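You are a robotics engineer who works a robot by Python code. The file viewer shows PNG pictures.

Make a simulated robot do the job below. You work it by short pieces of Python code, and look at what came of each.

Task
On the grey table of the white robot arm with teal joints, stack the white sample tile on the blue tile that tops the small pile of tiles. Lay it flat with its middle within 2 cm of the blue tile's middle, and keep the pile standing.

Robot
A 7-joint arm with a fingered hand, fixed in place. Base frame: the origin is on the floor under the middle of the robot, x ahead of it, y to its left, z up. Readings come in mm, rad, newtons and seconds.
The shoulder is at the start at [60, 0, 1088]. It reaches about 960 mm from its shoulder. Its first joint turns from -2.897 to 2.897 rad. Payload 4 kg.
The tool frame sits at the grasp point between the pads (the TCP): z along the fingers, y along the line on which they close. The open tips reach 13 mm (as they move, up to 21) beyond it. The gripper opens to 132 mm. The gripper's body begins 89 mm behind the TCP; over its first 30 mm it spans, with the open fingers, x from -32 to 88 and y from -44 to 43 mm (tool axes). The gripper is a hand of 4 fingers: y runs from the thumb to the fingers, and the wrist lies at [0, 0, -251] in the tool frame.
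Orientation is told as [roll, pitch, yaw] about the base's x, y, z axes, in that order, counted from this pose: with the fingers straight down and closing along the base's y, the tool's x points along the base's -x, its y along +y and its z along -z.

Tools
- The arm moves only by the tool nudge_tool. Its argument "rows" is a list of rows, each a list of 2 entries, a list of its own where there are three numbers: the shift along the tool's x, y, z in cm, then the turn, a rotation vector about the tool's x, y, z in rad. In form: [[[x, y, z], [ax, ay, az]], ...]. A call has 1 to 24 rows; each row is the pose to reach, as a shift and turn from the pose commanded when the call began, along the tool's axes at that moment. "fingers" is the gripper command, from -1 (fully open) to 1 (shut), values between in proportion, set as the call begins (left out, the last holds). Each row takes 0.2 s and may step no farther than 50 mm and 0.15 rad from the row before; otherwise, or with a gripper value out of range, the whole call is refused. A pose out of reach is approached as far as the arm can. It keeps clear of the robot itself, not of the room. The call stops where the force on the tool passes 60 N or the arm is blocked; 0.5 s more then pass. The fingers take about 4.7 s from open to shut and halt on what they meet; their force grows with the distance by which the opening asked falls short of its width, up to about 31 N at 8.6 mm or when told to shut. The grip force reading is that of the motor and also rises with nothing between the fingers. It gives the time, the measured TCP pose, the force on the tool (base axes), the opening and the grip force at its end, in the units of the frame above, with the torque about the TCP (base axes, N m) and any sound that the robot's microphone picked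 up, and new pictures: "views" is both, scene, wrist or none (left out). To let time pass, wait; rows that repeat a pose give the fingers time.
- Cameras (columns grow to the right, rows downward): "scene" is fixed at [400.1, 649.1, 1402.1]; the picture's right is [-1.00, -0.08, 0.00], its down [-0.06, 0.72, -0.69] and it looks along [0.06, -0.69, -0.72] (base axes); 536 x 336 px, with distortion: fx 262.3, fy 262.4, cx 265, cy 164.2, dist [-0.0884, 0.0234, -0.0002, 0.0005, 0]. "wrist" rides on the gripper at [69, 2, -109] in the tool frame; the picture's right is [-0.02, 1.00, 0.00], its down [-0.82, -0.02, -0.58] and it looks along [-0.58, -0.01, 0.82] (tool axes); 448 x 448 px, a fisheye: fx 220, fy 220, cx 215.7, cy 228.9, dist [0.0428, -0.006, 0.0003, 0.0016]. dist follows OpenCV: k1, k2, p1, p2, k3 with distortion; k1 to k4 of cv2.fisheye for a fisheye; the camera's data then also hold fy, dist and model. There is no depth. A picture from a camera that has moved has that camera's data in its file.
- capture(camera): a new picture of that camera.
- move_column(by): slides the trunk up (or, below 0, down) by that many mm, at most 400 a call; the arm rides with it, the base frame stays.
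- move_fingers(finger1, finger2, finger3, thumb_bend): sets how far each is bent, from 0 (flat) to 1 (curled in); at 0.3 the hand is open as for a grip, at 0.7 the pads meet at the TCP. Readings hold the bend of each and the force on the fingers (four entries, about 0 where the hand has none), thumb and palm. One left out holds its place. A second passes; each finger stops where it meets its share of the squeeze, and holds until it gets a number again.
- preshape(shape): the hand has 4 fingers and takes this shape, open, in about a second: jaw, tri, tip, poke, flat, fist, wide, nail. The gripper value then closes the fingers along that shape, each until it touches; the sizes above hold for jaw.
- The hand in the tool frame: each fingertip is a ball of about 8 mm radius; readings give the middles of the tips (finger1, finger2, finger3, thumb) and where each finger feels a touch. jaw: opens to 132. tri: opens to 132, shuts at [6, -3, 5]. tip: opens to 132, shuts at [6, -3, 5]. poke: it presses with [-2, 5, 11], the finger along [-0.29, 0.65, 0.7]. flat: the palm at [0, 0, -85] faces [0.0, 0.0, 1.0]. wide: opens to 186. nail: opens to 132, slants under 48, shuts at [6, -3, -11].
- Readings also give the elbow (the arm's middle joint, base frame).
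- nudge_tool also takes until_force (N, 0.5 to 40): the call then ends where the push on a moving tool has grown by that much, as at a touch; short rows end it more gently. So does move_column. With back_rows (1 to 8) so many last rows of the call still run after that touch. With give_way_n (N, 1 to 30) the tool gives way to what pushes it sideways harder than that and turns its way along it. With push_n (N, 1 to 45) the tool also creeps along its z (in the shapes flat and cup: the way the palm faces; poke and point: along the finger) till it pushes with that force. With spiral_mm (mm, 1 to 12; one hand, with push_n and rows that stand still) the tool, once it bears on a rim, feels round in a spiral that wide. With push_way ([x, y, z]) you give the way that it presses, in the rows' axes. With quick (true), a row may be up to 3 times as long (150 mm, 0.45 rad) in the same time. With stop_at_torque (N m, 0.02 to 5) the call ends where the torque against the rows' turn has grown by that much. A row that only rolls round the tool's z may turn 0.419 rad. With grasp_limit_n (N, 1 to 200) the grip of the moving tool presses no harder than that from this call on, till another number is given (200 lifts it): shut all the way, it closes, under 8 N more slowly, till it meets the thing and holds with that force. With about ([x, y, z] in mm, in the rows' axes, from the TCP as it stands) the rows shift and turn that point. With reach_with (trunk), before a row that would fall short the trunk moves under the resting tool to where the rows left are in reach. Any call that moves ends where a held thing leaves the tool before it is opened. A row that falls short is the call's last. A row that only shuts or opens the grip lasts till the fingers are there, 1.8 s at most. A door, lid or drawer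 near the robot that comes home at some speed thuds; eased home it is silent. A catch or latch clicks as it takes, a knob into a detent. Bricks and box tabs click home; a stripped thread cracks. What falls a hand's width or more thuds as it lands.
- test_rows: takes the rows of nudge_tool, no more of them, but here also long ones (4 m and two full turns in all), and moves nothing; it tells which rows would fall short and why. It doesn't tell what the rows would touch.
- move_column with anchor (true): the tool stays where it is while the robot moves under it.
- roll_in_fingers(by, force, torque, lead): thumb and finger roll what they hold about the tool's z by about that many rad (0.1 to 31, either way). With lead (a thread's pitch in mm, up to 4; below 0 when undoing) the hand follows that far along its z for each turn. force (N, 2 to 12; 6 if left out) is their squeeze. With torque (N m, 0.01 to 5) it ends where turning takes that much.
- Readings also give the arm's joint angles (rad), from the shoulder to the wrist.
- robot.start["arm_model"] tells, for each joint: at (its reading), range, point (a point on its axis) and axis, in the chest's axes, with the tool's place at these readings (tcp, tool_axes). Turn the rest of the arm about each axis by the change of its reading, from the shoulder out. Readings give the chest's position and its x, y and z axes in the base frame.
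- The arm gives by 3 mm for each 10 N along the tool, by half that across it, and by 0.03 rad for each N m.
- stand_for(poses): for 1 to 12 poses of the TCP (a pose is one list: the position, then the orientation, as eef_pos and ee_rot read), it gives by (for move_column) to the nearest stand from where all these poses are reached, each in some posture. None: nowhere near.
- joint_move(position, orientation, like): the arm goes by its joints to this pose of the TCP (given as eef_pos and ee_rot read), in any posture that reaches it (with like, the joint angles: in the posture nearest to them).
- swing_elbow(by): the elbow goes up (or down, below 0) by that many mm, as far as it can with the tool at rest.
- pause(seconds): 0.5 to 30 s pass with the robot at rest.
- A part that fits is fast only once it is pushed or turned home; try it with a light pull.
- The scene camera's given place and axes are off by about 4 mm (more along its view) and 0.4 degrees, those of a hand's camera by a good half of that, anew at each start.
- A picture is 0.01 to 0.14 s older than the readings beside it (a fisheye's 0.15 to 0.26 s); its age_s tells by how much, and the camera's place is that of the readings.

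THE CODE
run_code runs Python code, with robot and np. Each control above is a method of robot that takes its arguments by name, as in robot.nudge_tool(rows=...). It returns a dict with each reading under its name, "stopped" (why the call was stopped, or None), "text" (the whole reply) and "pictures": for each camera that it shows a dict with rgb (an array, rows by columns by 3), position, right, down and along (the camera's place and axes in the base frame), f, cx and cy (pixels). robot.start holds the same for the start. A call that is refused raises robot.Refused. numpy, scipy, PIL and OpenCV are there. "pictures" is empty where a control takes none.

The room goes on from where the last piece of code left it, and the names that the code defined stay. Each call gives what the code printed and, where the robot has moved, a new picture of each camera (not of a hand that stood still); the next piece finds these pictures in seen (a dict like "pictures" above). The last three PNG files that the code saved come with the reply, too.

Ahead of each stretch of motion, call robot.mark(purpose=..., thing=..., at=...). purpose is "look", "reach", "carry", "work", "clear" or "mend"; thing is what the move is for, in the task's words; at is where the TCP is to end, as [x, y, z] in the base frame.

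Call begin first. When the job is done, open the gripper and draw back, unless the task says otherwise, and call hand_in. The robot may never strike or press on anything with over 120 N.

Request:
begin()

```text
The code runs in /workdir/runs/start0.
time_s: 0.0
eef_pos: [472.6, -61.4, 1107.0]
ee_rot: [0.0, 0.001, 0.0]
contact_force: [0.4, 0.0, 0.1]
ft_torque: [0.04, -0.02, 0.02]
gripper_width: 132.0
grasp_force: 0.1
shape: jaw
bend: [0.3, 0.3, 0.3, 0.3]
finger forces: [0.0, 0.1, 0.0, 0.1, 0.0, 0.0]
fingertips: [[18.2, 74.1, 5.1], [-18.0, 74.0, 5.5], [-18.1, -74.4, 4.9], [18.2, -74.5, 4.7]]
joint angles: [0.148, 0.161, -0.002, 1.792, 0.0, 1.187, -1.723]
elbow: [154.8, -14.2, 1445.5]
trunk travel left (down, up): [-533.0, 57.0]
chest position: [0.3, 0.7, 1088.2]
chest axes: [[1.0, 0.0004, -0.0002], [-0.0004, 1.0, 0.0], [0.0002, 0.0, 1.0]]
at 0 s; pictures: scene, wrist
```

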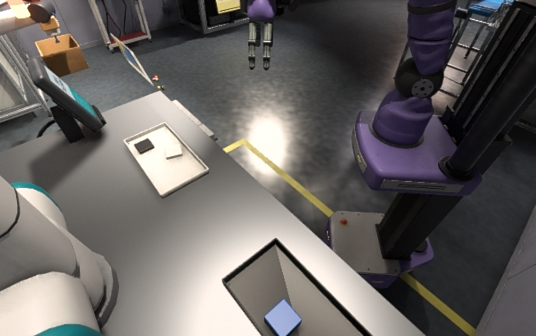

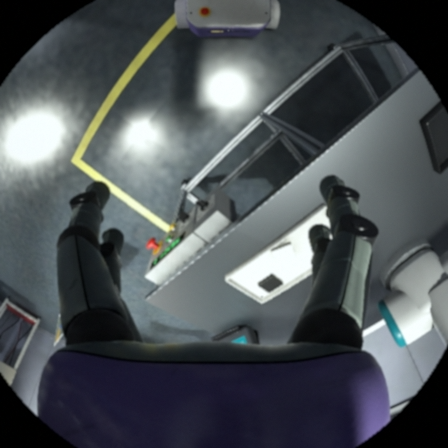

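```python
from PIL import Image
import cv2
s=robot.start
print(s.keys())
for k,p in s['pictures'].items():
    print(k,{a:b for a,b in p.items() if a!='rgb'})
print(s['arm_model'])
sc=s['pictures']['scene']['rgb']
Image.fromarray(sc).resize((1608,1008),Image.BICUBIC).save('a.png')
def crop(im,box,k,name):
    Image.fromarray(im).crop(box).resize(((box[2]-box[0])*k,(box[3]-box[1])*k),Image.BICUBIC).save(name)
crop(sc,(110,110,220,205),10,'b.png')
crop(sc,(210,225,380,336),7,'c.png')
```

```text
dict_keys(['stopped', 'text', 'time_s', 'eef_pos', 'ee_rot', 'contact_force', 'ft_torque', 'gripper_width', 'grasp_force', 'shape', 'bend', 'finger forces', 'fingertips', 'joint angles', 'elbow', 'trunk travel left (down, up)', 'chest position', 'chest axes', 'pictures', 'arm_model'])
scene {'position': array([ 400.1,  649.1, 1402.1]), 'right': array([-0.9967, -0.0813,  0.    ]), 'down': array([-0.0587,  0.7193, -0.6922]), 'along': array([ 0.0563, -0.6899, -0.7217]), 'f': 262.3, 'cx': 265.0, 'cy': 164.2, 'fy': 262.4, 'dist': array([-0.0884,  0.0234, -0.0002,  0.0005,  0.    ]), 'model': 'radial', 'age_s': 0.1}
wrist {'position': array([ 401.3,  -60.9, 1215.5]), 'right': array([0.0236, 0.9997, 0.    ]), 'down': array([ 0.8165, -0.0193,  0.577 ]), 'along': array([ 0.5769, -0.0136, -0.8168]), 'f': 220.0, 'cx': 215.7, 'cy': 228.9, 'fy': 220.0, 'dist': array([ 0.0428, -0.006 ,  0.0003,  0.0016]), 'model': 'fisheye', 'age_s': 0.234}
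{'at': [0.14818, 0.16109, -0.00244, 1.79315, 0.00035, 1.18735, -1.72194], 'range': [[-2.86234, 2.86234], [-1.46608, 2.05949], [-2.56563, 2.56563], [0.03491, 2.56563], [-2.86234, 2.86234], [-2.00713, 2.00713], [-3.00197, 3.00197]], 'point': [[59.9, 0.0, -165.4], [59.8, 0.0, 0.2], [77.4, -2.7, 109.7], [155.0, -14.3, 359.0], [265.8, -31.2, 354.3], [471.9, -62.5, 270.3], [471.9, -62.5, 200.3]], 'axis': [[0.0002, 0.0, -1.0], [0.1476, 0.9891, 0.0001], [0.1585, -0.0237, 0.9871], [0.15, 0.9887, -0.0003], [0.9169, -0.1393, -0.3739], [0.1501, 0.9887, 0.0], [0.0002, -0.0001, -1.0]], 'slides': [False, False, False, False, False, False, False], 'tcp': [471.9, -62.5, 18.9], 'tool_axes': [[-1.0, -0.0004, -0.0002], [-0.0004, 1.0, -0.0001], [0.0002, -0.0001, -1.0]]}
at 0 s; pictures: a.png, b.png, c.png
```

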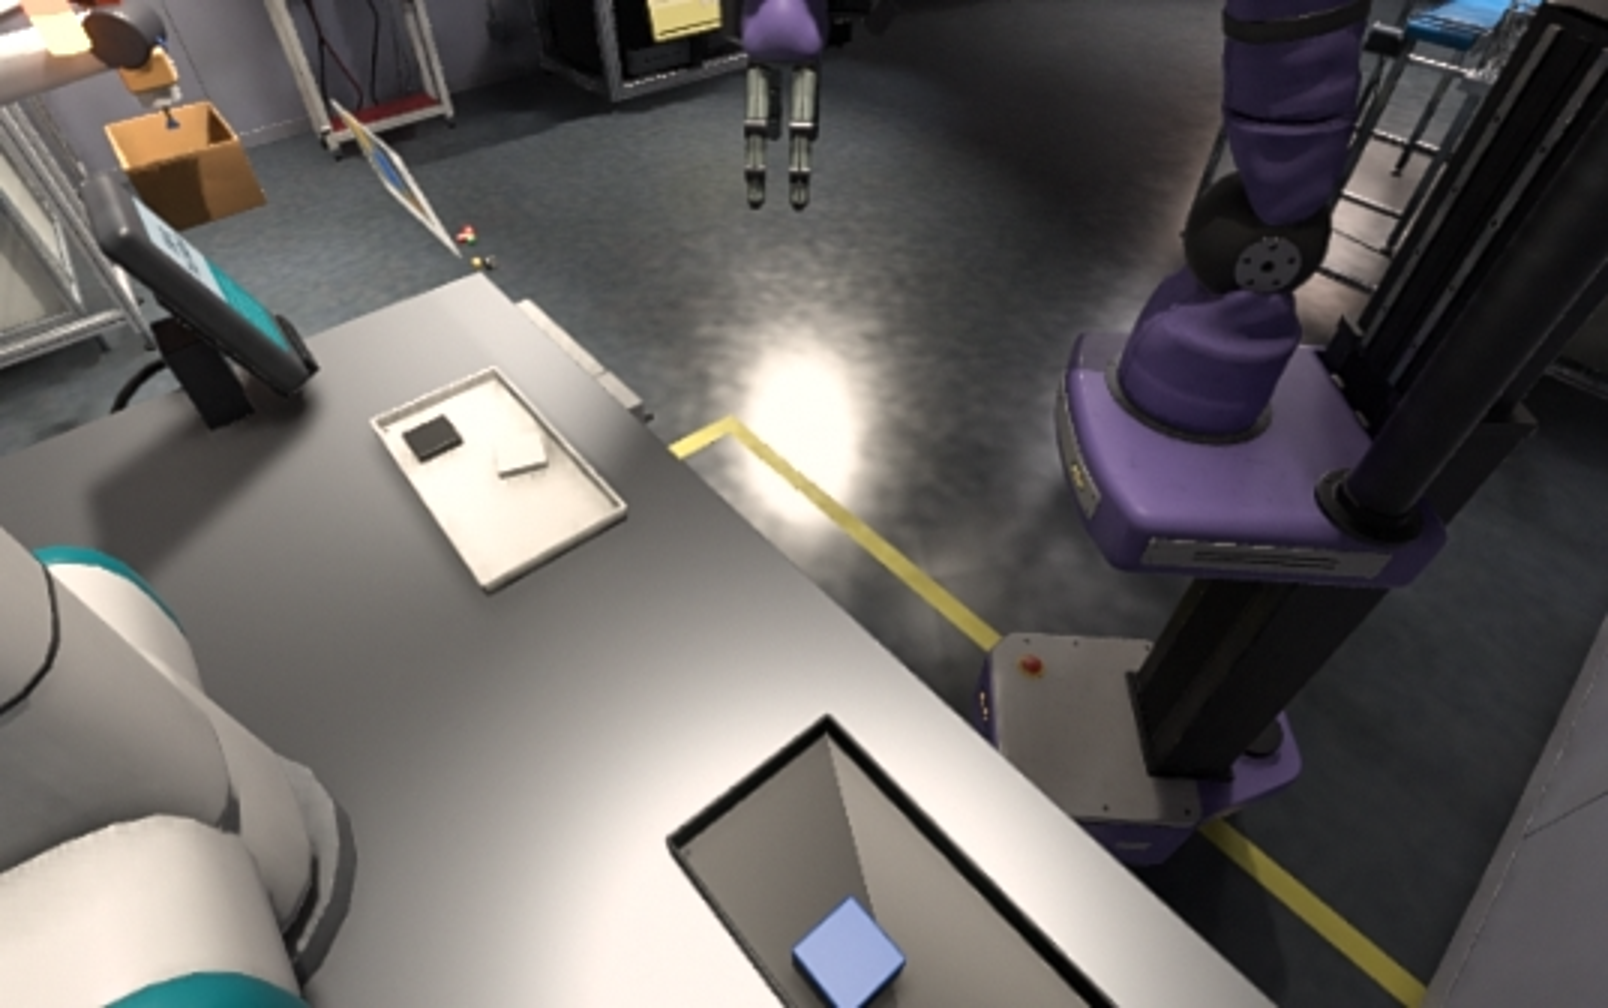

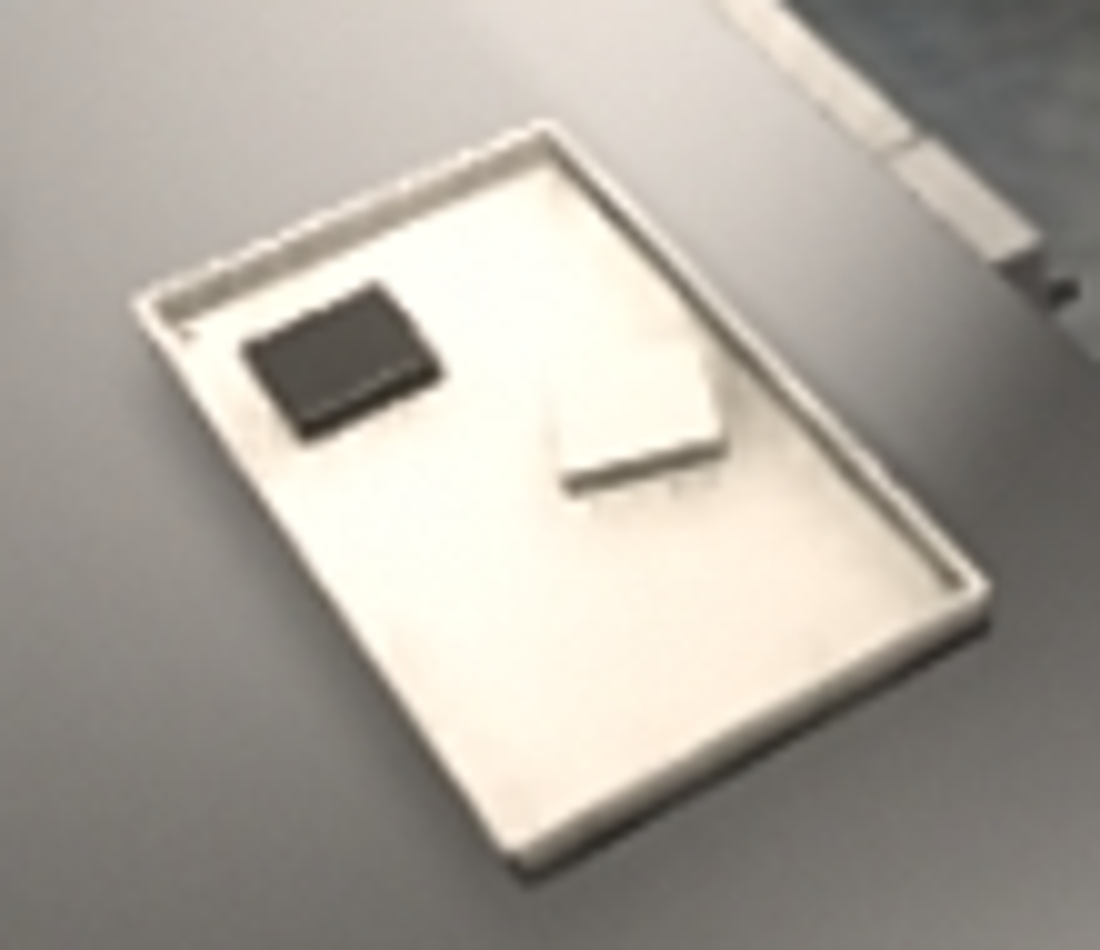

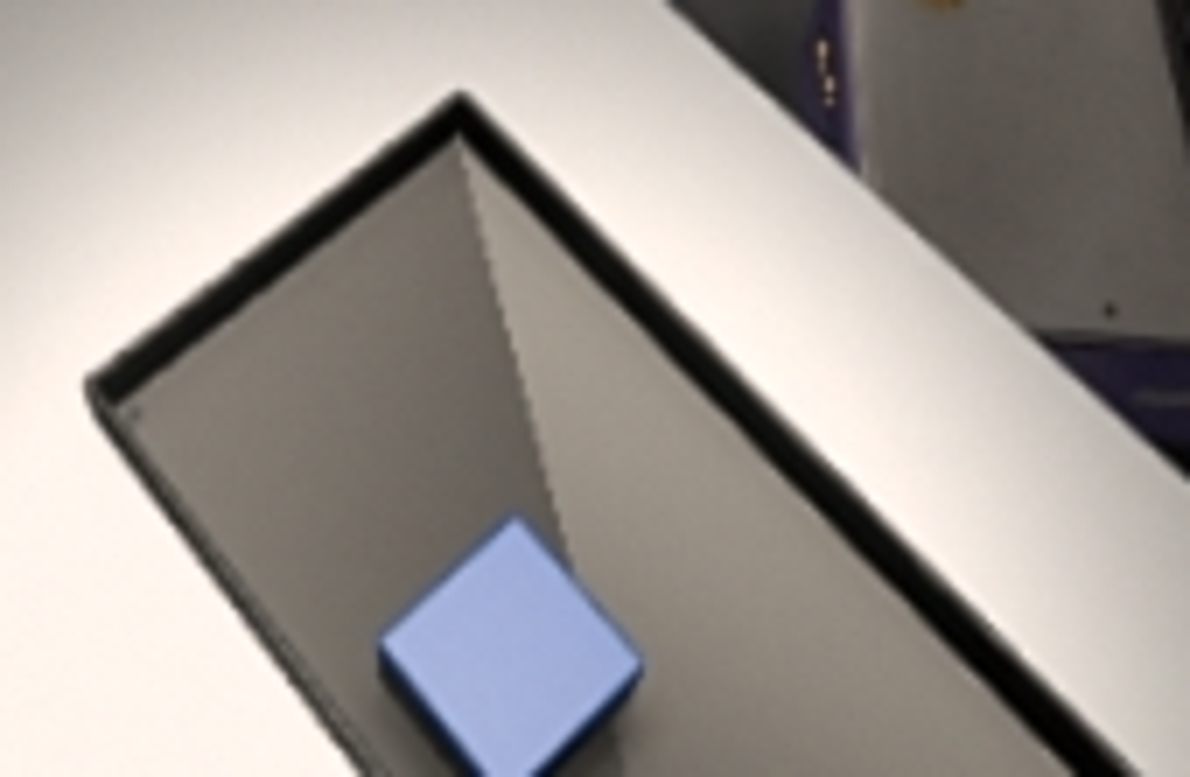

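```python
wr=s['pictures']['wrist']['rgb']
Image.fromarray(wr).resize((1344,1344),Image.BICUBIC).save('a.png')
crop(wr,(210,190,350,320),8,'b.png')
crop(wr,(370,60,448,200),8,'c.png')
```

```text
at 0 s; pictures: a.png, b.png, c.png
```

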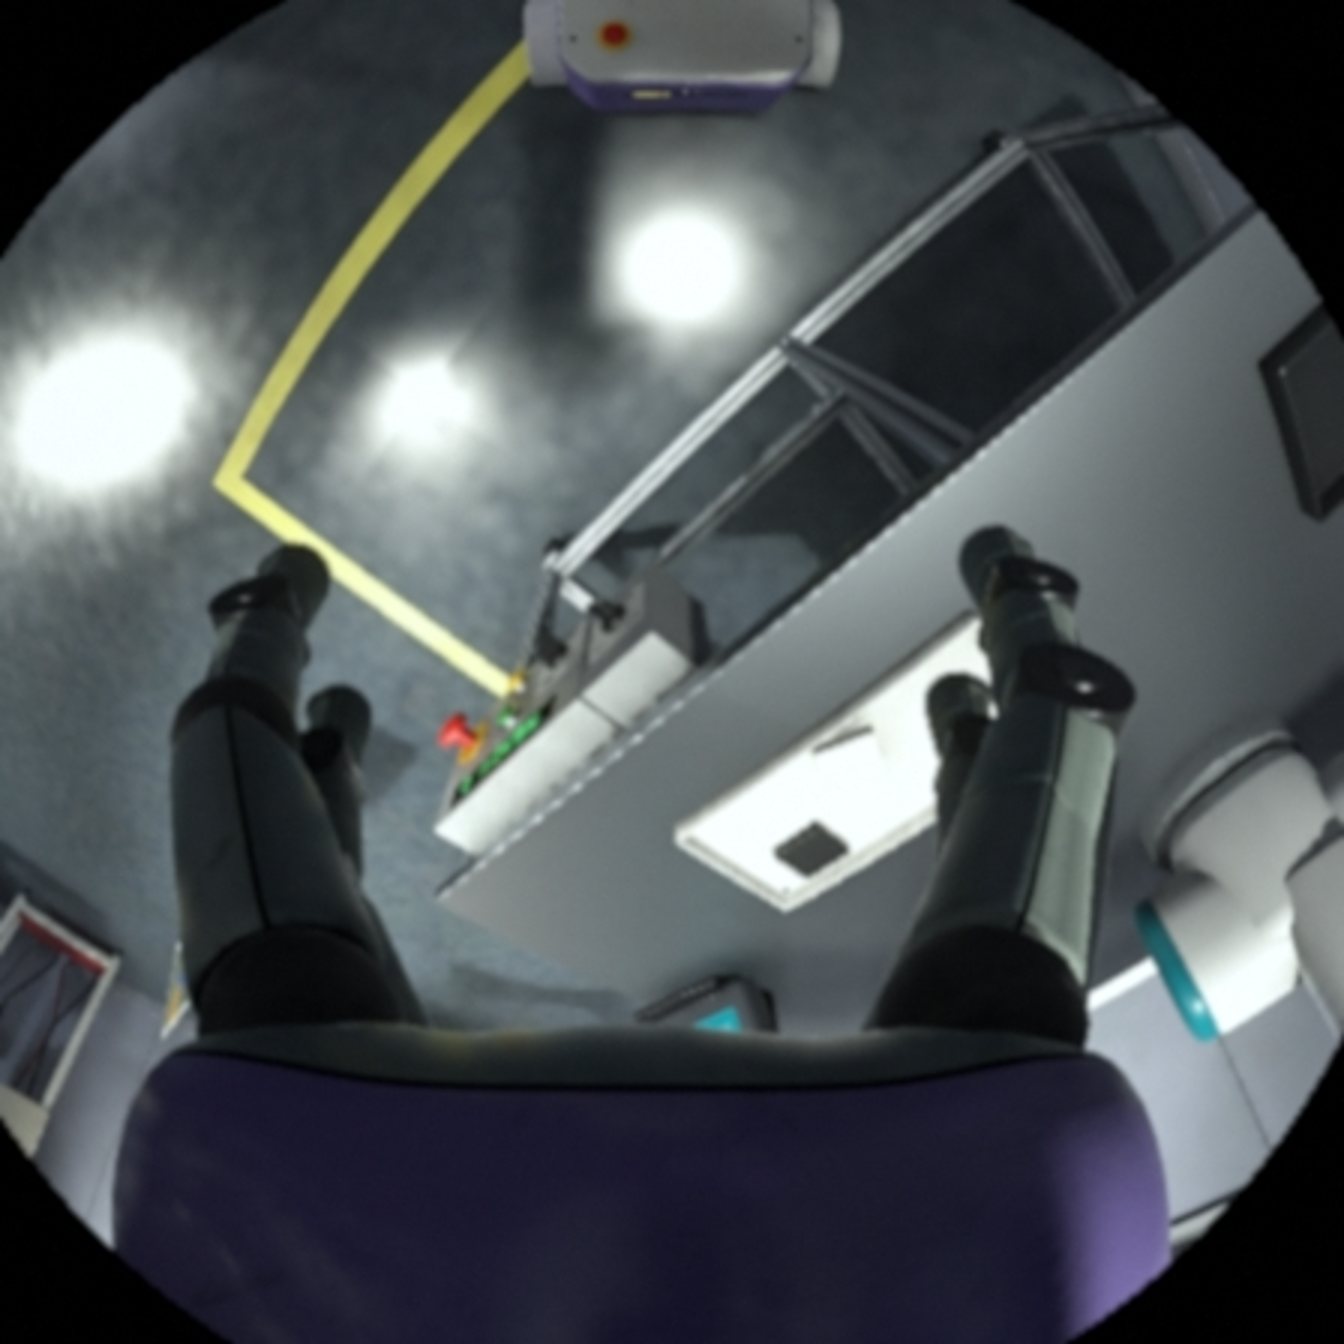

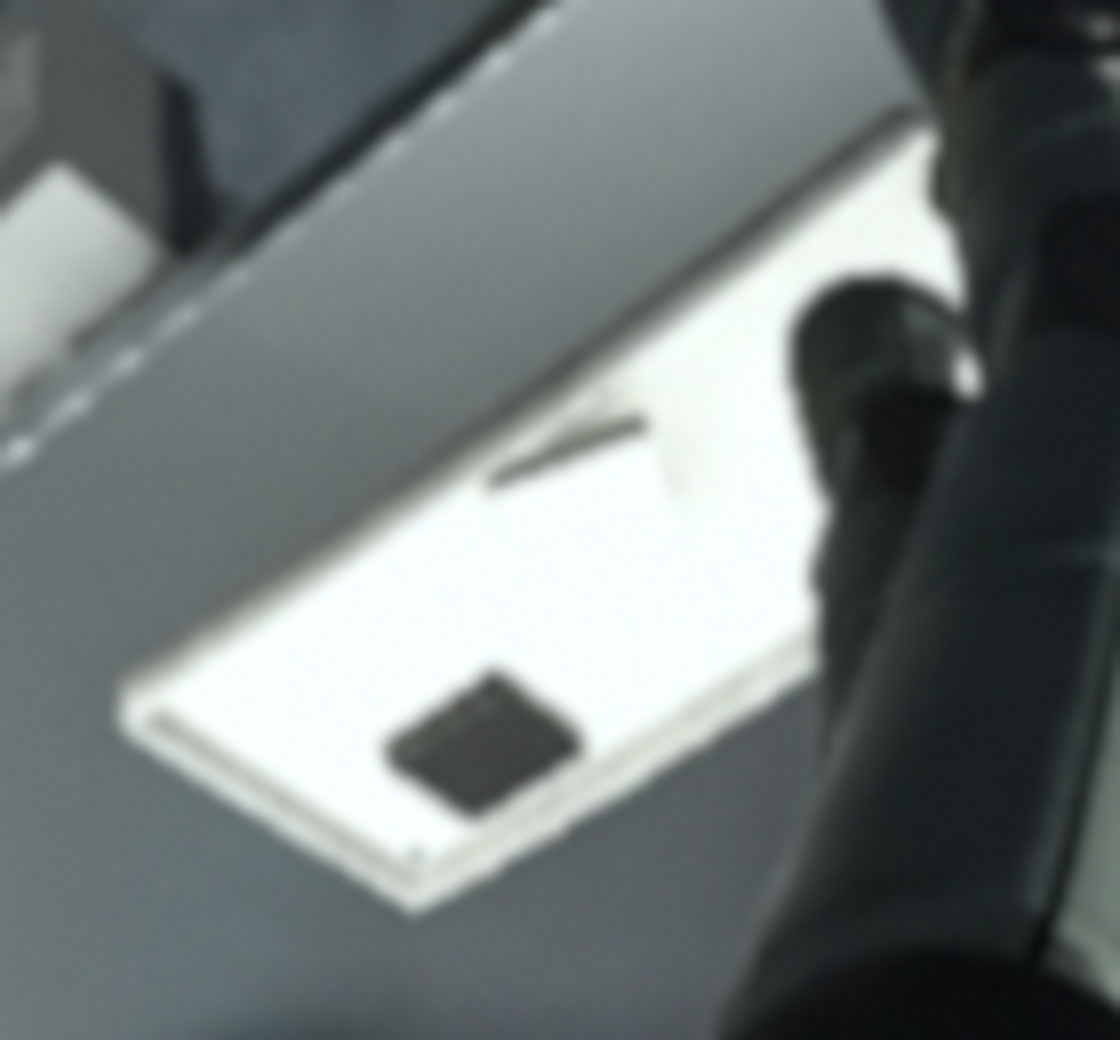

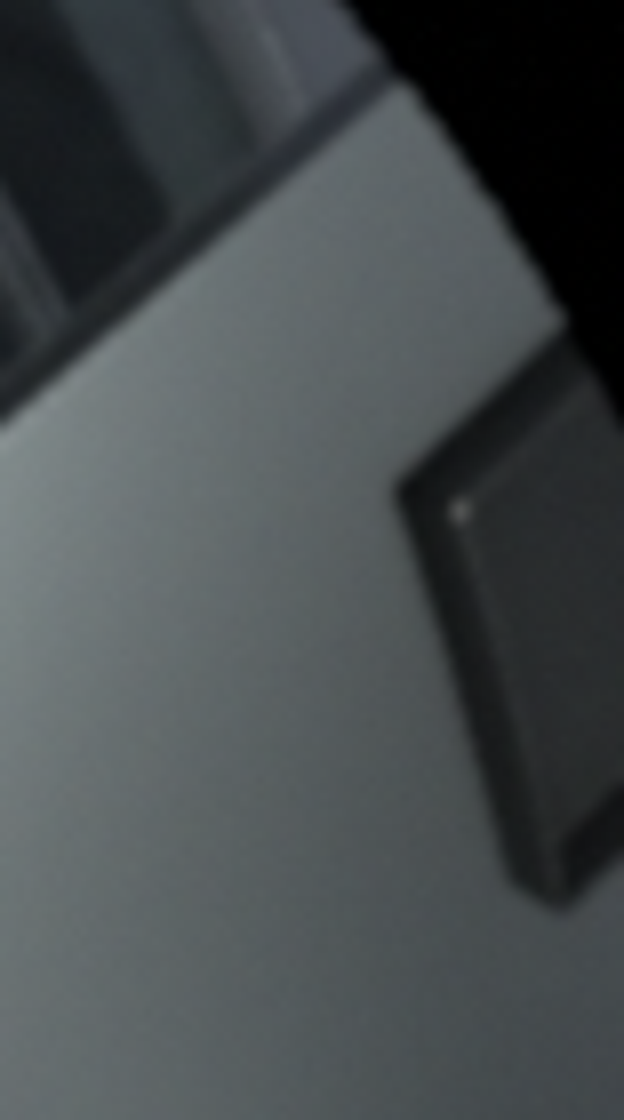

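```python
from scipy.spatial.transform import Rotation as Rot
np.set_printoptions(precision=1,suppress=True)
def ray(p,uv):
    K=np.array([[p['f'],0,p['cx']],[0,p['fy'],p['cy']],[0,0,1.]])
    pt=np.array([[uv]],float)
    if p['model']=='fisheye':
        x=(uv[0]-p['cx'])/p['f'];y=(uv[1]-p['cy'])/p['fy'];rd=np.hypot(x,y);th=rd;k=p['dist']
        for i in range(30): th=rd/(1+k[0]*th**2+k[1]*th**4+k[2]*th**6+k[3]*th**8)
        v=np.array([x/rd*np.sin(th),y/rd*np.sin(th),np.cos(th)])
    else:
        x,y=cv2.undistortPoints(pt,K,np.array(p['dist']))[0,0]; v=np.array([x,y,1])
    d=v[0]*np.array(p['right'])+v[1]*np.array(p['down'])+v[2]*np.array(p['along'])
    return np.array(p['position'],float),d/np.linalg.norm(d)
def proj(p,X):
    X=np.atleast_2d(X)-p['position']
    v=np.stack([X@p['right'],X@p['down'],X@p['along']],1);k=p['dist']
    if p['model']=='fisheye':
        r=np.hypot(v[:,0],v[:,1]);th=np.arctan2(r,v[:,2]);rd=th*(1+k[0]*th**2+k[1]*th**4+k[2]*th**6+k[3]*th**8)
        x=v[:,0]/r*rd;y=v[:,1]/r*rd
    else:
        a=v[:,0]/v[:,2];b=v[:,1]/v[:,2];r2=a*a+b*b;c=1+k[0]*r2+k[1]*r2**2+k[4]*r2**3
        x=a*c+2*k[2]*a*b+k[3]*(r2+2*a*a);y=b*c+k[2]*(r2+2*b*b)+2*k[3]*a*b
    return np.stack([x*p['f']+p['cx'],y*p['fy']+p['cy']],1)
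def tri(*rs):
    A=np.zeros((3,3));b=np.zeros(3)
    for o,d in rs:
        M=np.eye(3)-np.outer(d,d);A+=M;b+=M@o
    X=np.linalg.solve(A,b)
    return X,[round(np.linalg.norm(np.cross(X-o,d)),1) for o,d in rs]
def onz(r,z):
    o,d=r;return o+d*(z-o[2])/d[2]
def px(u,v,box,k): return (box[0]+u/k-.5,box[1]+v/k-.5)
S0=s['pictures']['scene'];W0=s['pictures']['wrist']
sb=lambda u,v:ray(S0,px(u,v,(110,110),10))
scc=lambda u,v:ray(S0,px(u,v,(210,225),7))
sa=lambda u,v:ray(S0,px(u,v,(0,0),3))
wb=lambda u,v:ray(W0,px(u,v,(210,190),8))
wc=lambda u,v:ray(W0,px(u,v,(370,60),8))
wa=lambda u,v:ray(W0,px(u,v,(0,0),3))
print('tray c1',tri(sb(547,118),wb(118,718)))
print('tray c2',tri(sb(130,300),wb(413,915)))
print('table corner',tri(sa(480,273),wa(440,897)))
print('dark tile',tri(sb(342,352),wb(483,750)))
print('white corner',tri(sb(722,432),wb(645,432)))
print('dark tray c',tri(scc(460,92),wc(440,500)))
print('dark tray c2',tri(scc(85,383),wc(558,915)))
for z in (840,860,880,900):
    print(z,[onz(scc(*q),z) for q in [(515,515),(380,645),(642,662)]])
```

```text
tray c1 (array([808.5, -49.9, 855.4]), [np.float64(1.5), np.float64(1.5)])
tray c2 (array([915.1,  54.3, 856.6]), [np.float64(0.1), np.float64(0.1)])
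table corner (array([ 918.3, -279. ,  836.9]), [np.float64(2.6), np.float64(2.6)])
dark tile (array([836. ,  68.4, 850.3]), [np.float64(1.5), np.float64(1.5)])
white corner (array([701. ,  95.8, 852.4]), [np.float64(0.1), np.float64(0.1)])
dark tray c (array([400.8, 358.2, 858.1]), [np.float64(0.3), np.float64(0.3)])
dark tray c2 (array([504.9, 462.8, 860.9]), [np.float64(0.7), np.float64(0.7)])
840 [array([377., 483., 840.]), array([413. , 520.9, 840. ]), array([340.5, 519.7, 840. ])]
860 [array([377.8, 488.9, 860. ]), array([412.6, 525.4, 860. ]), array([342.6, 524.3, 860. ])]
880 [array([378.7, 494.8, 880. ]), array([412.1, 530. , 880. ]), array([344.7, 528.9, 880. ])]
900 [array([379.5, 500.8, 900. ]), array([411.6, 534.6, 900. ]), array([346.8, 533.5, 900. ])]
at 0 s; pictures: none, as the robot has not moved
```

```python
z=852
for n,q in dict(fl=(560,475),fr=(722,432),br=(695,345)).items(): print('white',n,onz(sb(*q),z))
for n,q in dict(a=(490,493),b=(645,432),c=(690,520)).items(): print('white w',n,onz(wb(*q),z))
for q in [(238,345),(378,280),(440,360),(300,425)]: print('dark',onz(sb(*q),z))
for q in [(547,118),(130,300),(515,852),(992,585)]: print('tray',onz(sb(*q),856))
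for zz in (840,842,844,846): print(zz,onz(sb(567,498),zz),onz(sb(725,453),zz),onz(sb(305,444),zz))
a=sc[125:175,145:205].astype(float)
a=np.clip((a-200)/55*255,0,255).astype(np.uint8)
Image.fromarray(a).resize((1200,1000),Image.BICUBIC).save('a.png')
ims=[robot.capture(camera='scene') for i in range(3)]
print(ims[0].keys())
```

```text
white fl [745.5 117.7 852. ]
white fr [701.3  95.4 852. ]
white br [722.2  57.  852. ]
white w a [721.6  54.3 852. ]
white w b [701.3  96.  852. ]
white w c [734.8 116.3 852. ]
dark [872.6  68.1 852. ]
dark [838.8  33.6 852. ]
dark [802.7  70.1 852. ]
dark [836.1 102.7 852. ]
tray [809.8 -50.7 856. ]
tray [915.8  53.6 856. ]
tray [706.5 260.2 856. ]
tray [601.8 155.1 856. ]
840 [747.3 115.7 840. ] [704.1  92.5 840. ] [840.3  99.  840. ]
842 [746.1 117.6 842. ] [703.   94.4 842. ] [838.8 101.  842. ]
844 [744.9 119.5 844. ] [701.9  96.4 844. ] [837.2 103.  844. ]
846 [743.6 121.4 846. ] [700.9  98.4 846. ] [835.6 104.9 846. ]
dict_keys(['stopped', 'text', 'taken', 'pictures'])
at 0 s; pictures: a.png
```

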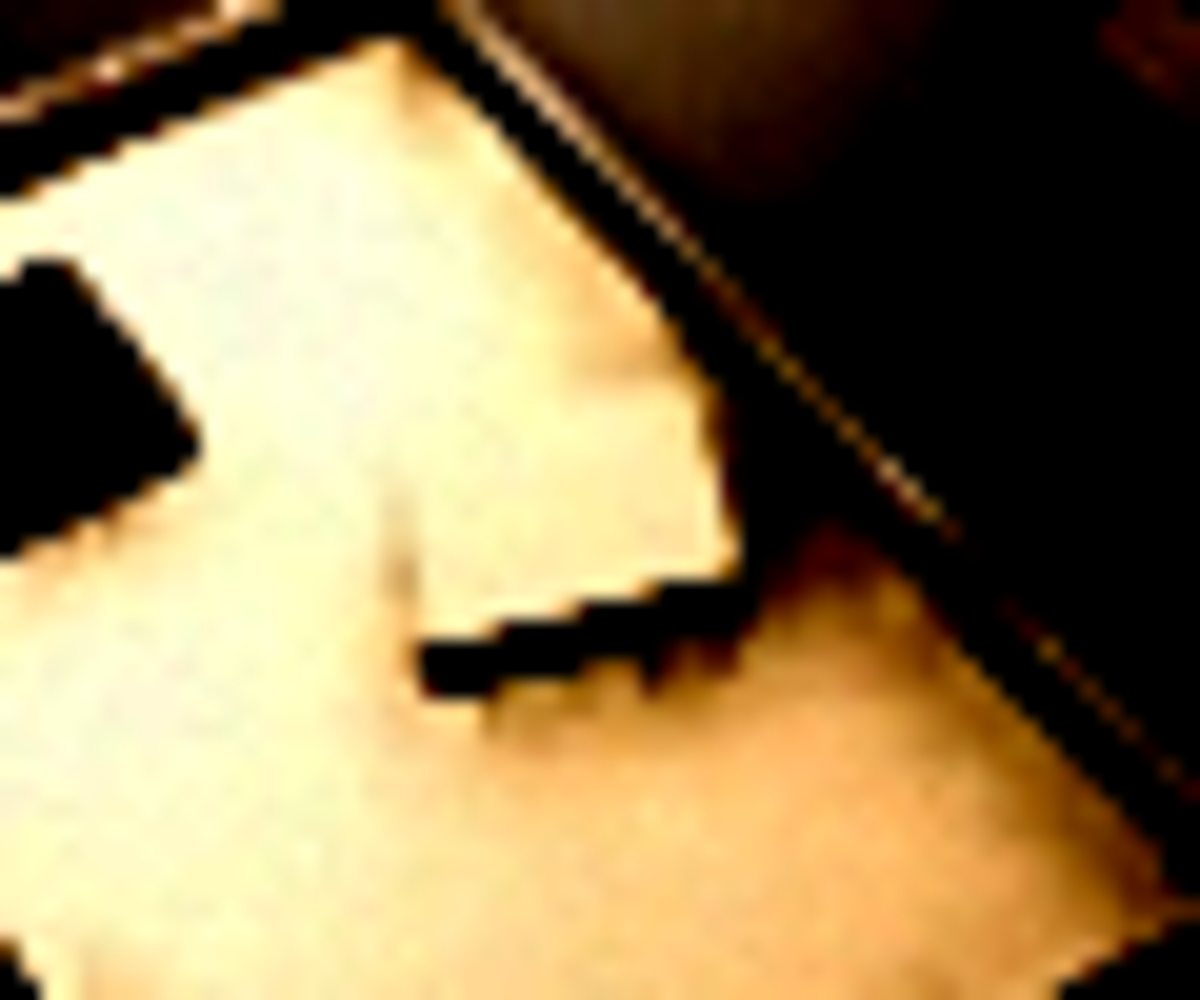

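```python
R0=np.diag([-1.,1,-1])
def Rof(rpy): return Rot.from_euler('xyz',rpy).as_matrix()@R0
last=s
def rows_to(pts,rpy,step=38,nmin=2,st=None,ease=True):
    st=st or last
    p0=np.array(st['eef_pos'],float);Ra=Rof(st['ee_rot']);Rb=Rof(rpy)
    rv=Rot.from_matrix(Ra.T@Rb).as_rotvec()
    C=np.vstack([p0,np.atleast_2d(pts)])
    from math import comb
    t=np.linspace(0,1,400);m=len(C)-1
    P=sum(comb(m,i)*((1-t)**(m-i)*t**i)[:,None]*C[i] for i in range(m+1))
    L=np.r_[0,np.cumsum(np.linalg.norm(np.diff(P,axis=0),axis=1))]
    n=int(max(nmin,np.ceil(L[-1]*1.25/step),np.ceil(np.linalg.norm(rv)*1.25/0.12)))
    u=np.arange(1,n+1)/n
    if ease: u=0.5*u+0.5*(3*u**2-2*u**3)
    out=[]
    for a in u:
        p=np.array([np.interp(a*L[-1],L,P[:,i]) for i in range(3)])
        out.append([(Ra.T@(p-p0)/10).tolist(),(rv*a).tolist()])
    return out
yw=np.radians(26.8)
rows=rows_to([[720,77,1030],[734.5,84.5,920]],[0,0,yw])
print(len(rows),robot.test_rows(rows=rows)['text'])
print(robot.stand_for(poses=[[734.5,84.5,920,0,0,yw],[734.5,84.5,860,0,0,yw],[378,527,950,0,0,0.81],[378,527,885,0,0,0.81]])['text'])
print('white arm base',tri(sa(345,850),wa(1240,745)), onz(sa(355,860),840),onz(wa(1200,770),840))
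```

```text
13 every row is in reach
fingertips at the last pose, as now bent (base frame): [[685.0, 141.0, 915.0], [717.0, 158.0, 915.0], [784.0, 26.0, 915.0], [751.0, 9.0, 915.0]]
by: None
white arm base (array([727.9, 492.8, 859.8]), [np.float64(3.1), np.float64(3.1)]) [725.7 493.9 840. ] [779.7 481.9 840. ]
at 0 s; pictures: scene, wrist
```

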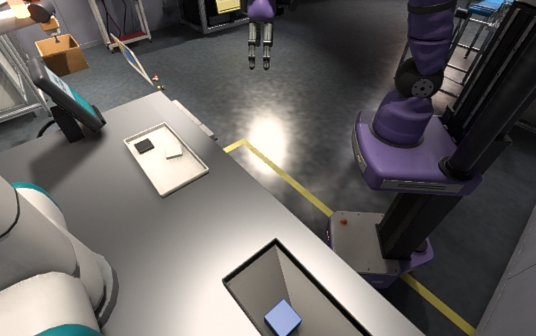

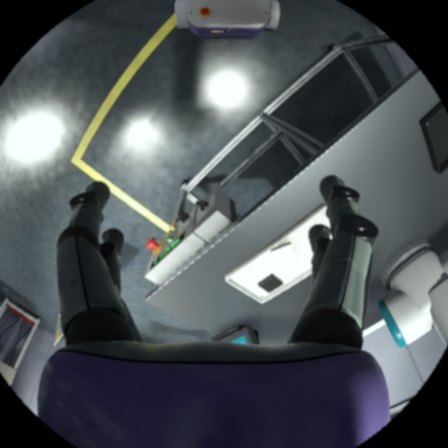

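```python
for P in [[734.5,84.5,920,0,0,yw],[734.5,84.5,860,0,0,yw],[378,527,950,0,0,0.81],[378,527,885,0,0,0.81]]:
    print(P,robot.stand_for(poses=[P])['text'])
    print('  ',robot.test_rows(rows=rows_to([P[:3]],P[3:],step=45))['text'])
```

```text
[734.5, 84.5, 920, 0, 0, np.float64(0.4677482395344803)] by: None
   every row is in reach
fingertips at the last pose, as now bent (base frame): [[685.0, 141.0, 915.0], [717.0, 158.0, 915.0], [784.0, 26.0, 915.0], [751.0, 9.0, 915.0]]
[734.5, 84.5, 860, 0, 0, np.float64(0.4677482395344803)] by: None
   every row is in reach
fingertips at the last pose, as now bent (base frame): [[685.0, 141.0, 855.0], [717.0, 158.0, 855.0], [784.0, 26.0, 855.0], [751.0, 9.0, 855.0]]
[378, 527, 950, 0, 0, 0.81] by: 0.0
   every row is in reach
fingertips at the last pose, as now bent (base frame): [[311.0, 564.0, 945.0], [336.0, 590.0, 945.0], [444.0, 488.0, 945.0], [419.0, 462.0, 945.0]]
[378, 527, 885, 0, 0, 0.81] by: 0.0
   every row is in reach
fingertips at the last pose, as now bent (base frame): [[311.0, 564.0, 880.0], [336.0, 590.0, 880.0], [444.0, 488.0, 880.0], [419.0, 462.0, 880.0]]
at 0 s; pictures: scene, wrist
```

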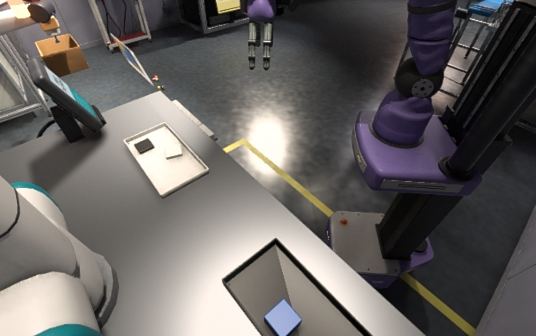

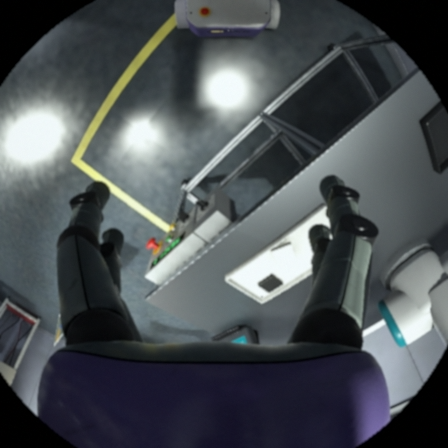

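```python
robot.mark(purpose='reach',thing='white sample tile',at=[734.5,84.5,862])
last=robot.nudge_tool(rows=rows,fingers=0.03,views='both')
print(last['text'])
r1=last
```

```text
time_s: 3.1
eef_pos: [735.2, 84.3, 919.4]
ee_rot: [0.002, -0.001, 0.47]
contact_force: [0.0, 0.1, 0.7]
ft_torque: [0.06, -0.02, 0.0]
gripper_width: 62.9
grasp_force: 0.1
shape: jaw
bend: [0.51, 0.51, 0.51, 0.51]
finger forces: [0.1, 0.0, 0.1, 0.0, 0.0, 0.0]
fingertips: [[18.4, 38.9, 5.7], [-18.2, 39.0, 4.9], [-18.1, -39.5, 4.8], [17.5, -40.2, 4.5]]
joint angles: [-0.079, 1.126, 0.138, 0.691, -0.126, 1.33, -1.871]
elbow: [409.1, 33.3, 1211.8]
joints allow a turn about the tool's z of: [5.061, -1.222]
trunk travel left (down, up): [-533.0, 57.0]
chest position: [0.3, 0.6, 1088.2]
chest axes: [[1.0, 0.0004, -0.0002], [-0.0004, 1.0, 0.0001], [0.0002, -0.0001, 1.0]]
at 3 s; pictures: scene, wrist
```

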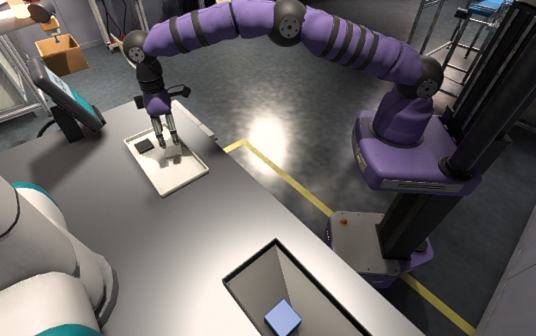

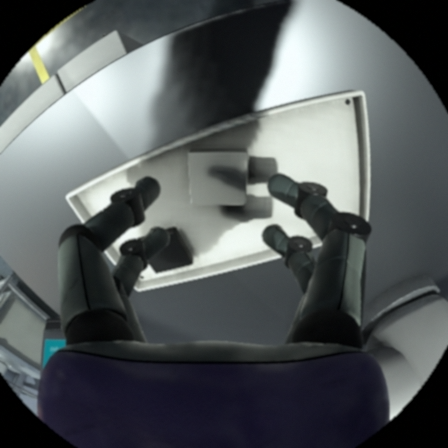

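```python
W1=seen['wrist'];S1=seen['scene']
print({a:b for a,b in W1.items() if a!='rgb'})
crop(W1['rgb'],(160,120,290,230),9,'a.png')
crop(W1['rgb'],(40,60,400,320),4,'b.png')
crop(S1['rgb'],(110,80,220,205),9,'c.png')
```

```text
{'position': array([ 669.7,   54.7, 1029.6]), 'right': array([-0.4,  0.9,  0. ]), 'down': array([0.7, 0.4, 0.6]), 'along': array([ 0.5,  0.2, -0.8]), 'f': 220.0, 'cx': 215.7, 'cy': 228.9, 'fy': 220.0, 'dist': array([ 0., -0.,  0.,  0.]), 'model': 'fisheye', 'age_s': 0.249}
at 3 s; pictures: a.png, b.png, c.png
```

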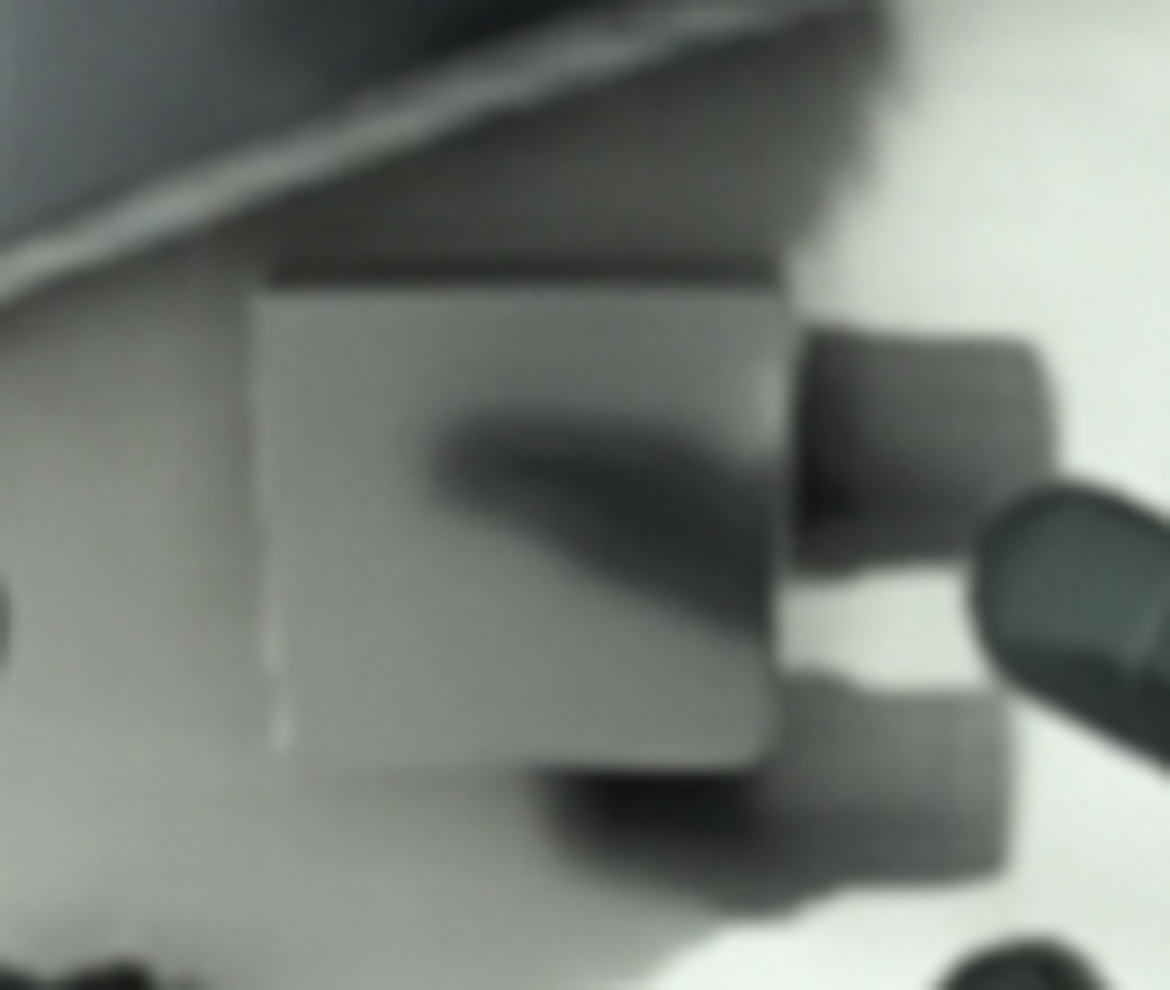

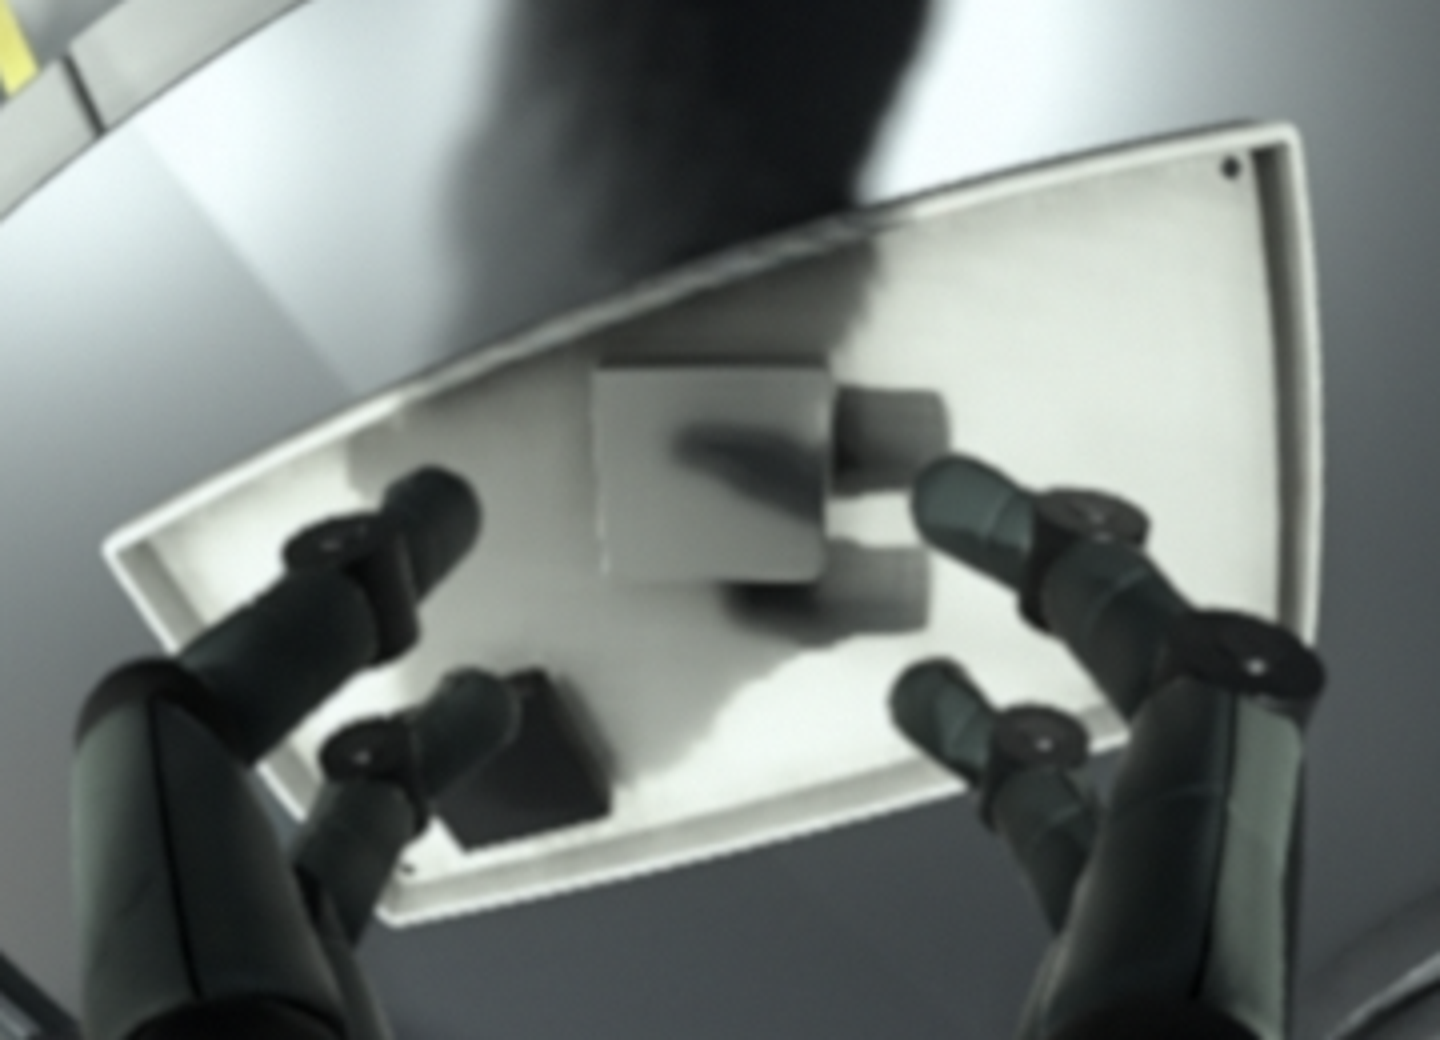

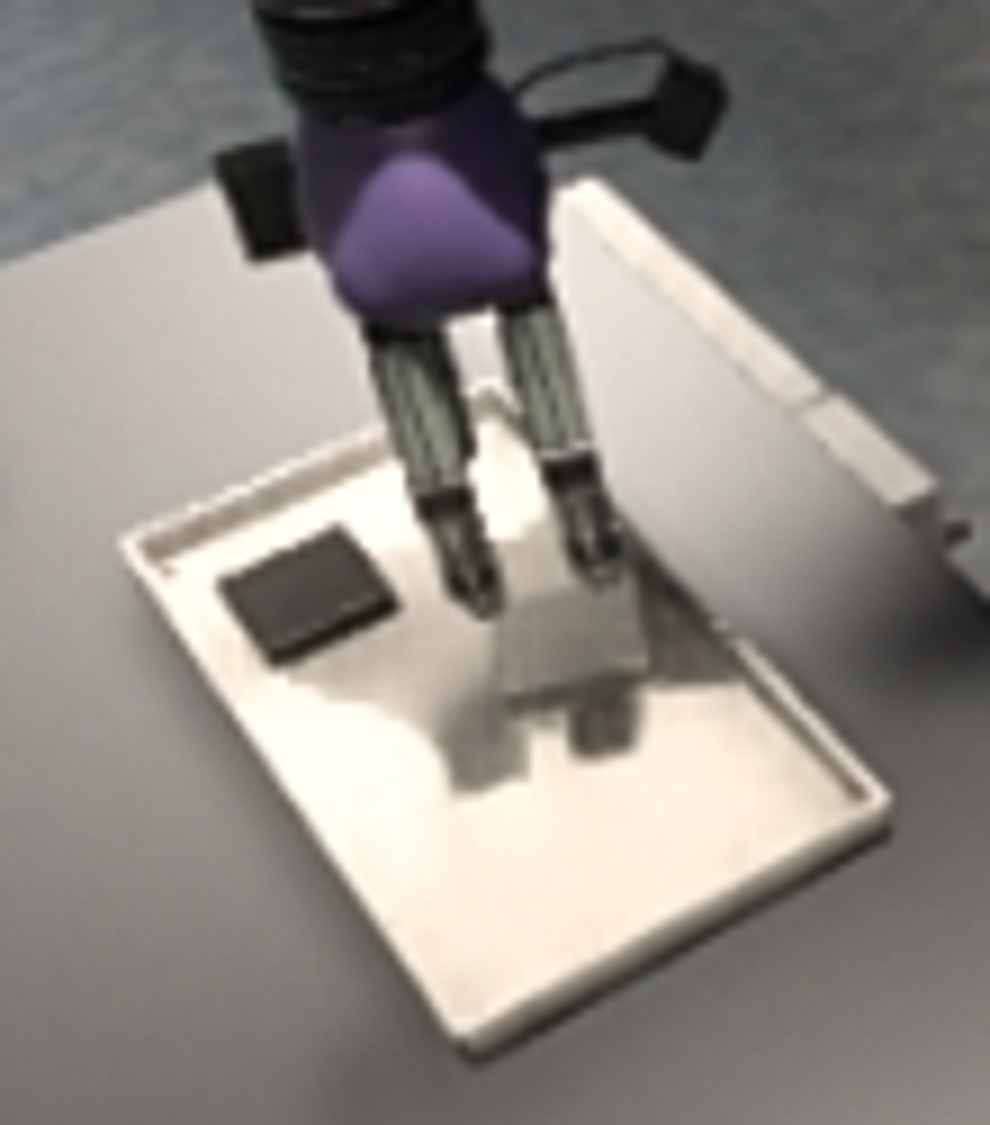

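```python
w1a=lambda u,v:ray(W1,px(u,v,(160,120),9))
w1b=lambda u,v:ray(W1,px(u,v,(40,60),4))
print('fr',tri(w1a(793,287),sb(722,432),wb(645,432)))
print('br',tri(w1a(250,292),wb(490,493)))
print('fl',tri(w1a(770,770),sb(560,475)))
print('tray c1',tri(w1b(100,543),sb(547,118),wb(118,718)))
print('tray c2',tri(w1b(390,928),sb(130,300),wb(413,915)))
print('tray c4',tri(w1b(1298,122),sb(992,585)))
print('screw',tri(w1b(407,868),sb(187,335),wb(415,853)))
Rt=Rof(last['ee_rot']);p=np.array(last['eef_pos'])
for z in (850,852,854):
    C=np.array([onz(w1a(*q),z) for q in [(250,292),(793,287),(770,770),(275,768)]])
    print(z,C.mean(0),np.linalg.norm(C-np.roll(C,1,0),axis=1)); print((C-p)@Rt)
print('rim inner',[(onz(w1b(*q),857)-p)@Rt for q in [(400,408),(500,364),(600,322)]])
print('bottom edge',[(onz(w1a(520,255),z)-p)@Rt for z in (840,842,844)])
tips=np.array([[18,39.4,5],[-18,39.4,5],[-18,-39.4,5],[18,-39.4,5]])
print((proj(W1,tips@Rt.T+p)+.5-[40,60])*4)
print((proj(S1,tips@Rt.T+p)+.5-[110,80])*9)
```

```text
fr (array([700.9,  97. , 853.2]), [np.float64(1.7), np.float64(0.5), np.float64(1.4)])
br (array([724. ,  54.9, 849.5]), [np.float64(0.3), np.float64(0.3)])
fl (array([744.7, 120.4, 855.1]), [np.float64(0.9), np.float64(0.9)])
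tray c1 (array([808.8, -49.3, 855.1]), [np.float64(1.2), np.float64(1.7), np.float64(1.5)])
tray c2 (array([914.3,  55.8, 857.2]), [np.float64(2.0), np.float64(0.6), np.float64(1.6)])
tray c4 (array([602.6, 156.4, 856.7]), [np.float64(1.1), np.float64(1.1)])
screw (array([899.2,  55.8, 842.5]), [np.float64(1.1), np.float64(1.1), np.float64(1.3)])
850 [735.9  88.2 850. ] [50.6 50.  51.4 51.5]
[[ 23.5 -21.5  69.3]
 [ 22.8  28.5  69.4]
 [-28.6  28.2  69.5]
 [-27.  -23.2  69.4]]
852 [735.2  87.8 852. ] [50.  49.4 50.8 50.9]
[[ 24.1 -21.2  67.3]
 [ 23.3  28.2  67.4]
 [-27.5  28.   67.5]
 [-25.9 -22.9  67.4]]
854 [734.4  87.5 854. ] [49.4 48.9 50.2 50.3]
[[ 24.6 -20.9  65.3]
 [ 23.9  28.   65.4]
 [-26.3  27.7  65.5]
 [-24.8 -22.6  65.4]]
rim inner [array([ 20.1, -61.5,  62.3]), array([ 27.8, -38.9,  62.3]), array([ 35.1, -18. ,  62.3])]
bottom edge [array([23.6,  3.4, 79.4]), array([24.1,  3.4, 77.4]), array([24.6,  3.4, 75.4])]
[[960.  518.1]
 [932.2 713.3]
 [467.2 722.3]
 [426.1 530.9]]
[[590.6 550.9]
 [476.4 580. ]
 [449.1 435.9]
 [556.  410. ]]
at 3 s; pictures: none, as the robot has not moved
```

```python
g=p+Rt@np.array([-3.2,2.5,0]);yg=np.radians(25.8)
print(g)
robot.mark(purpose='reach',thing='white sample tile',at=[g[0],g[1],857])
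rows=rows_to([[g[0],g[1],900],[g[0],g[1],866]],[0,0,yg],step=14)
last=robot.nudge_tool(rows=rows,views='both')
print(last['text'])
W2=robot.capture(camera='wrist')['pictures']['wrist']
crop(W2['rgb'],(110,130,330,280),6,'a.png')
```

```text
[736.9  88.  919.4]
time_s: 4.6
eef_pos: [735.2, 89.3, 875.1]
ee_rot: [-0.016, -0.008, 0.449]
contact_force: [-0.9, -1.0, 12.5]
ft_torque: [-0.42, -0.3, -0.05]
gripper_width: 64.4
grasp_force: 0.1
shape: jaw
bend: [0.51, 0.51, 0.5, 0.5]
finger forces: [0.1, 0.0, 9.1, 0.1, 3.2, 0.0]
fingertips: [[18.4, 38.9, 5.7], [-18.2, 39.0, 4.9], [-17.9, -40.6, 5.4], [17.6, -41.2, 4.7]]
touch: [-, -, [-15.8, -41.9, 14.5], [15.1, -44.1, 13.1]]
joint angles: [-0.093, 1.178, 0.127, 0.723, -0.138, 1.234, -1.833]
elbow: [412.9, 35.5, 1194.2]
joints allow a turn about the tool's z of: [5.061, -1.222]
trunk travel left (down, up): [-533.0, 57.0]
chest position: [-0.9, -0.4, 1087.6]
chest axes: [[1.0, 0.0017, 0.0008], [-0.0017, 1.0, 0.0], [-0.0008, 0.0, 1.0]]
at 5 s; pictures: scene, wrist, a.png
```

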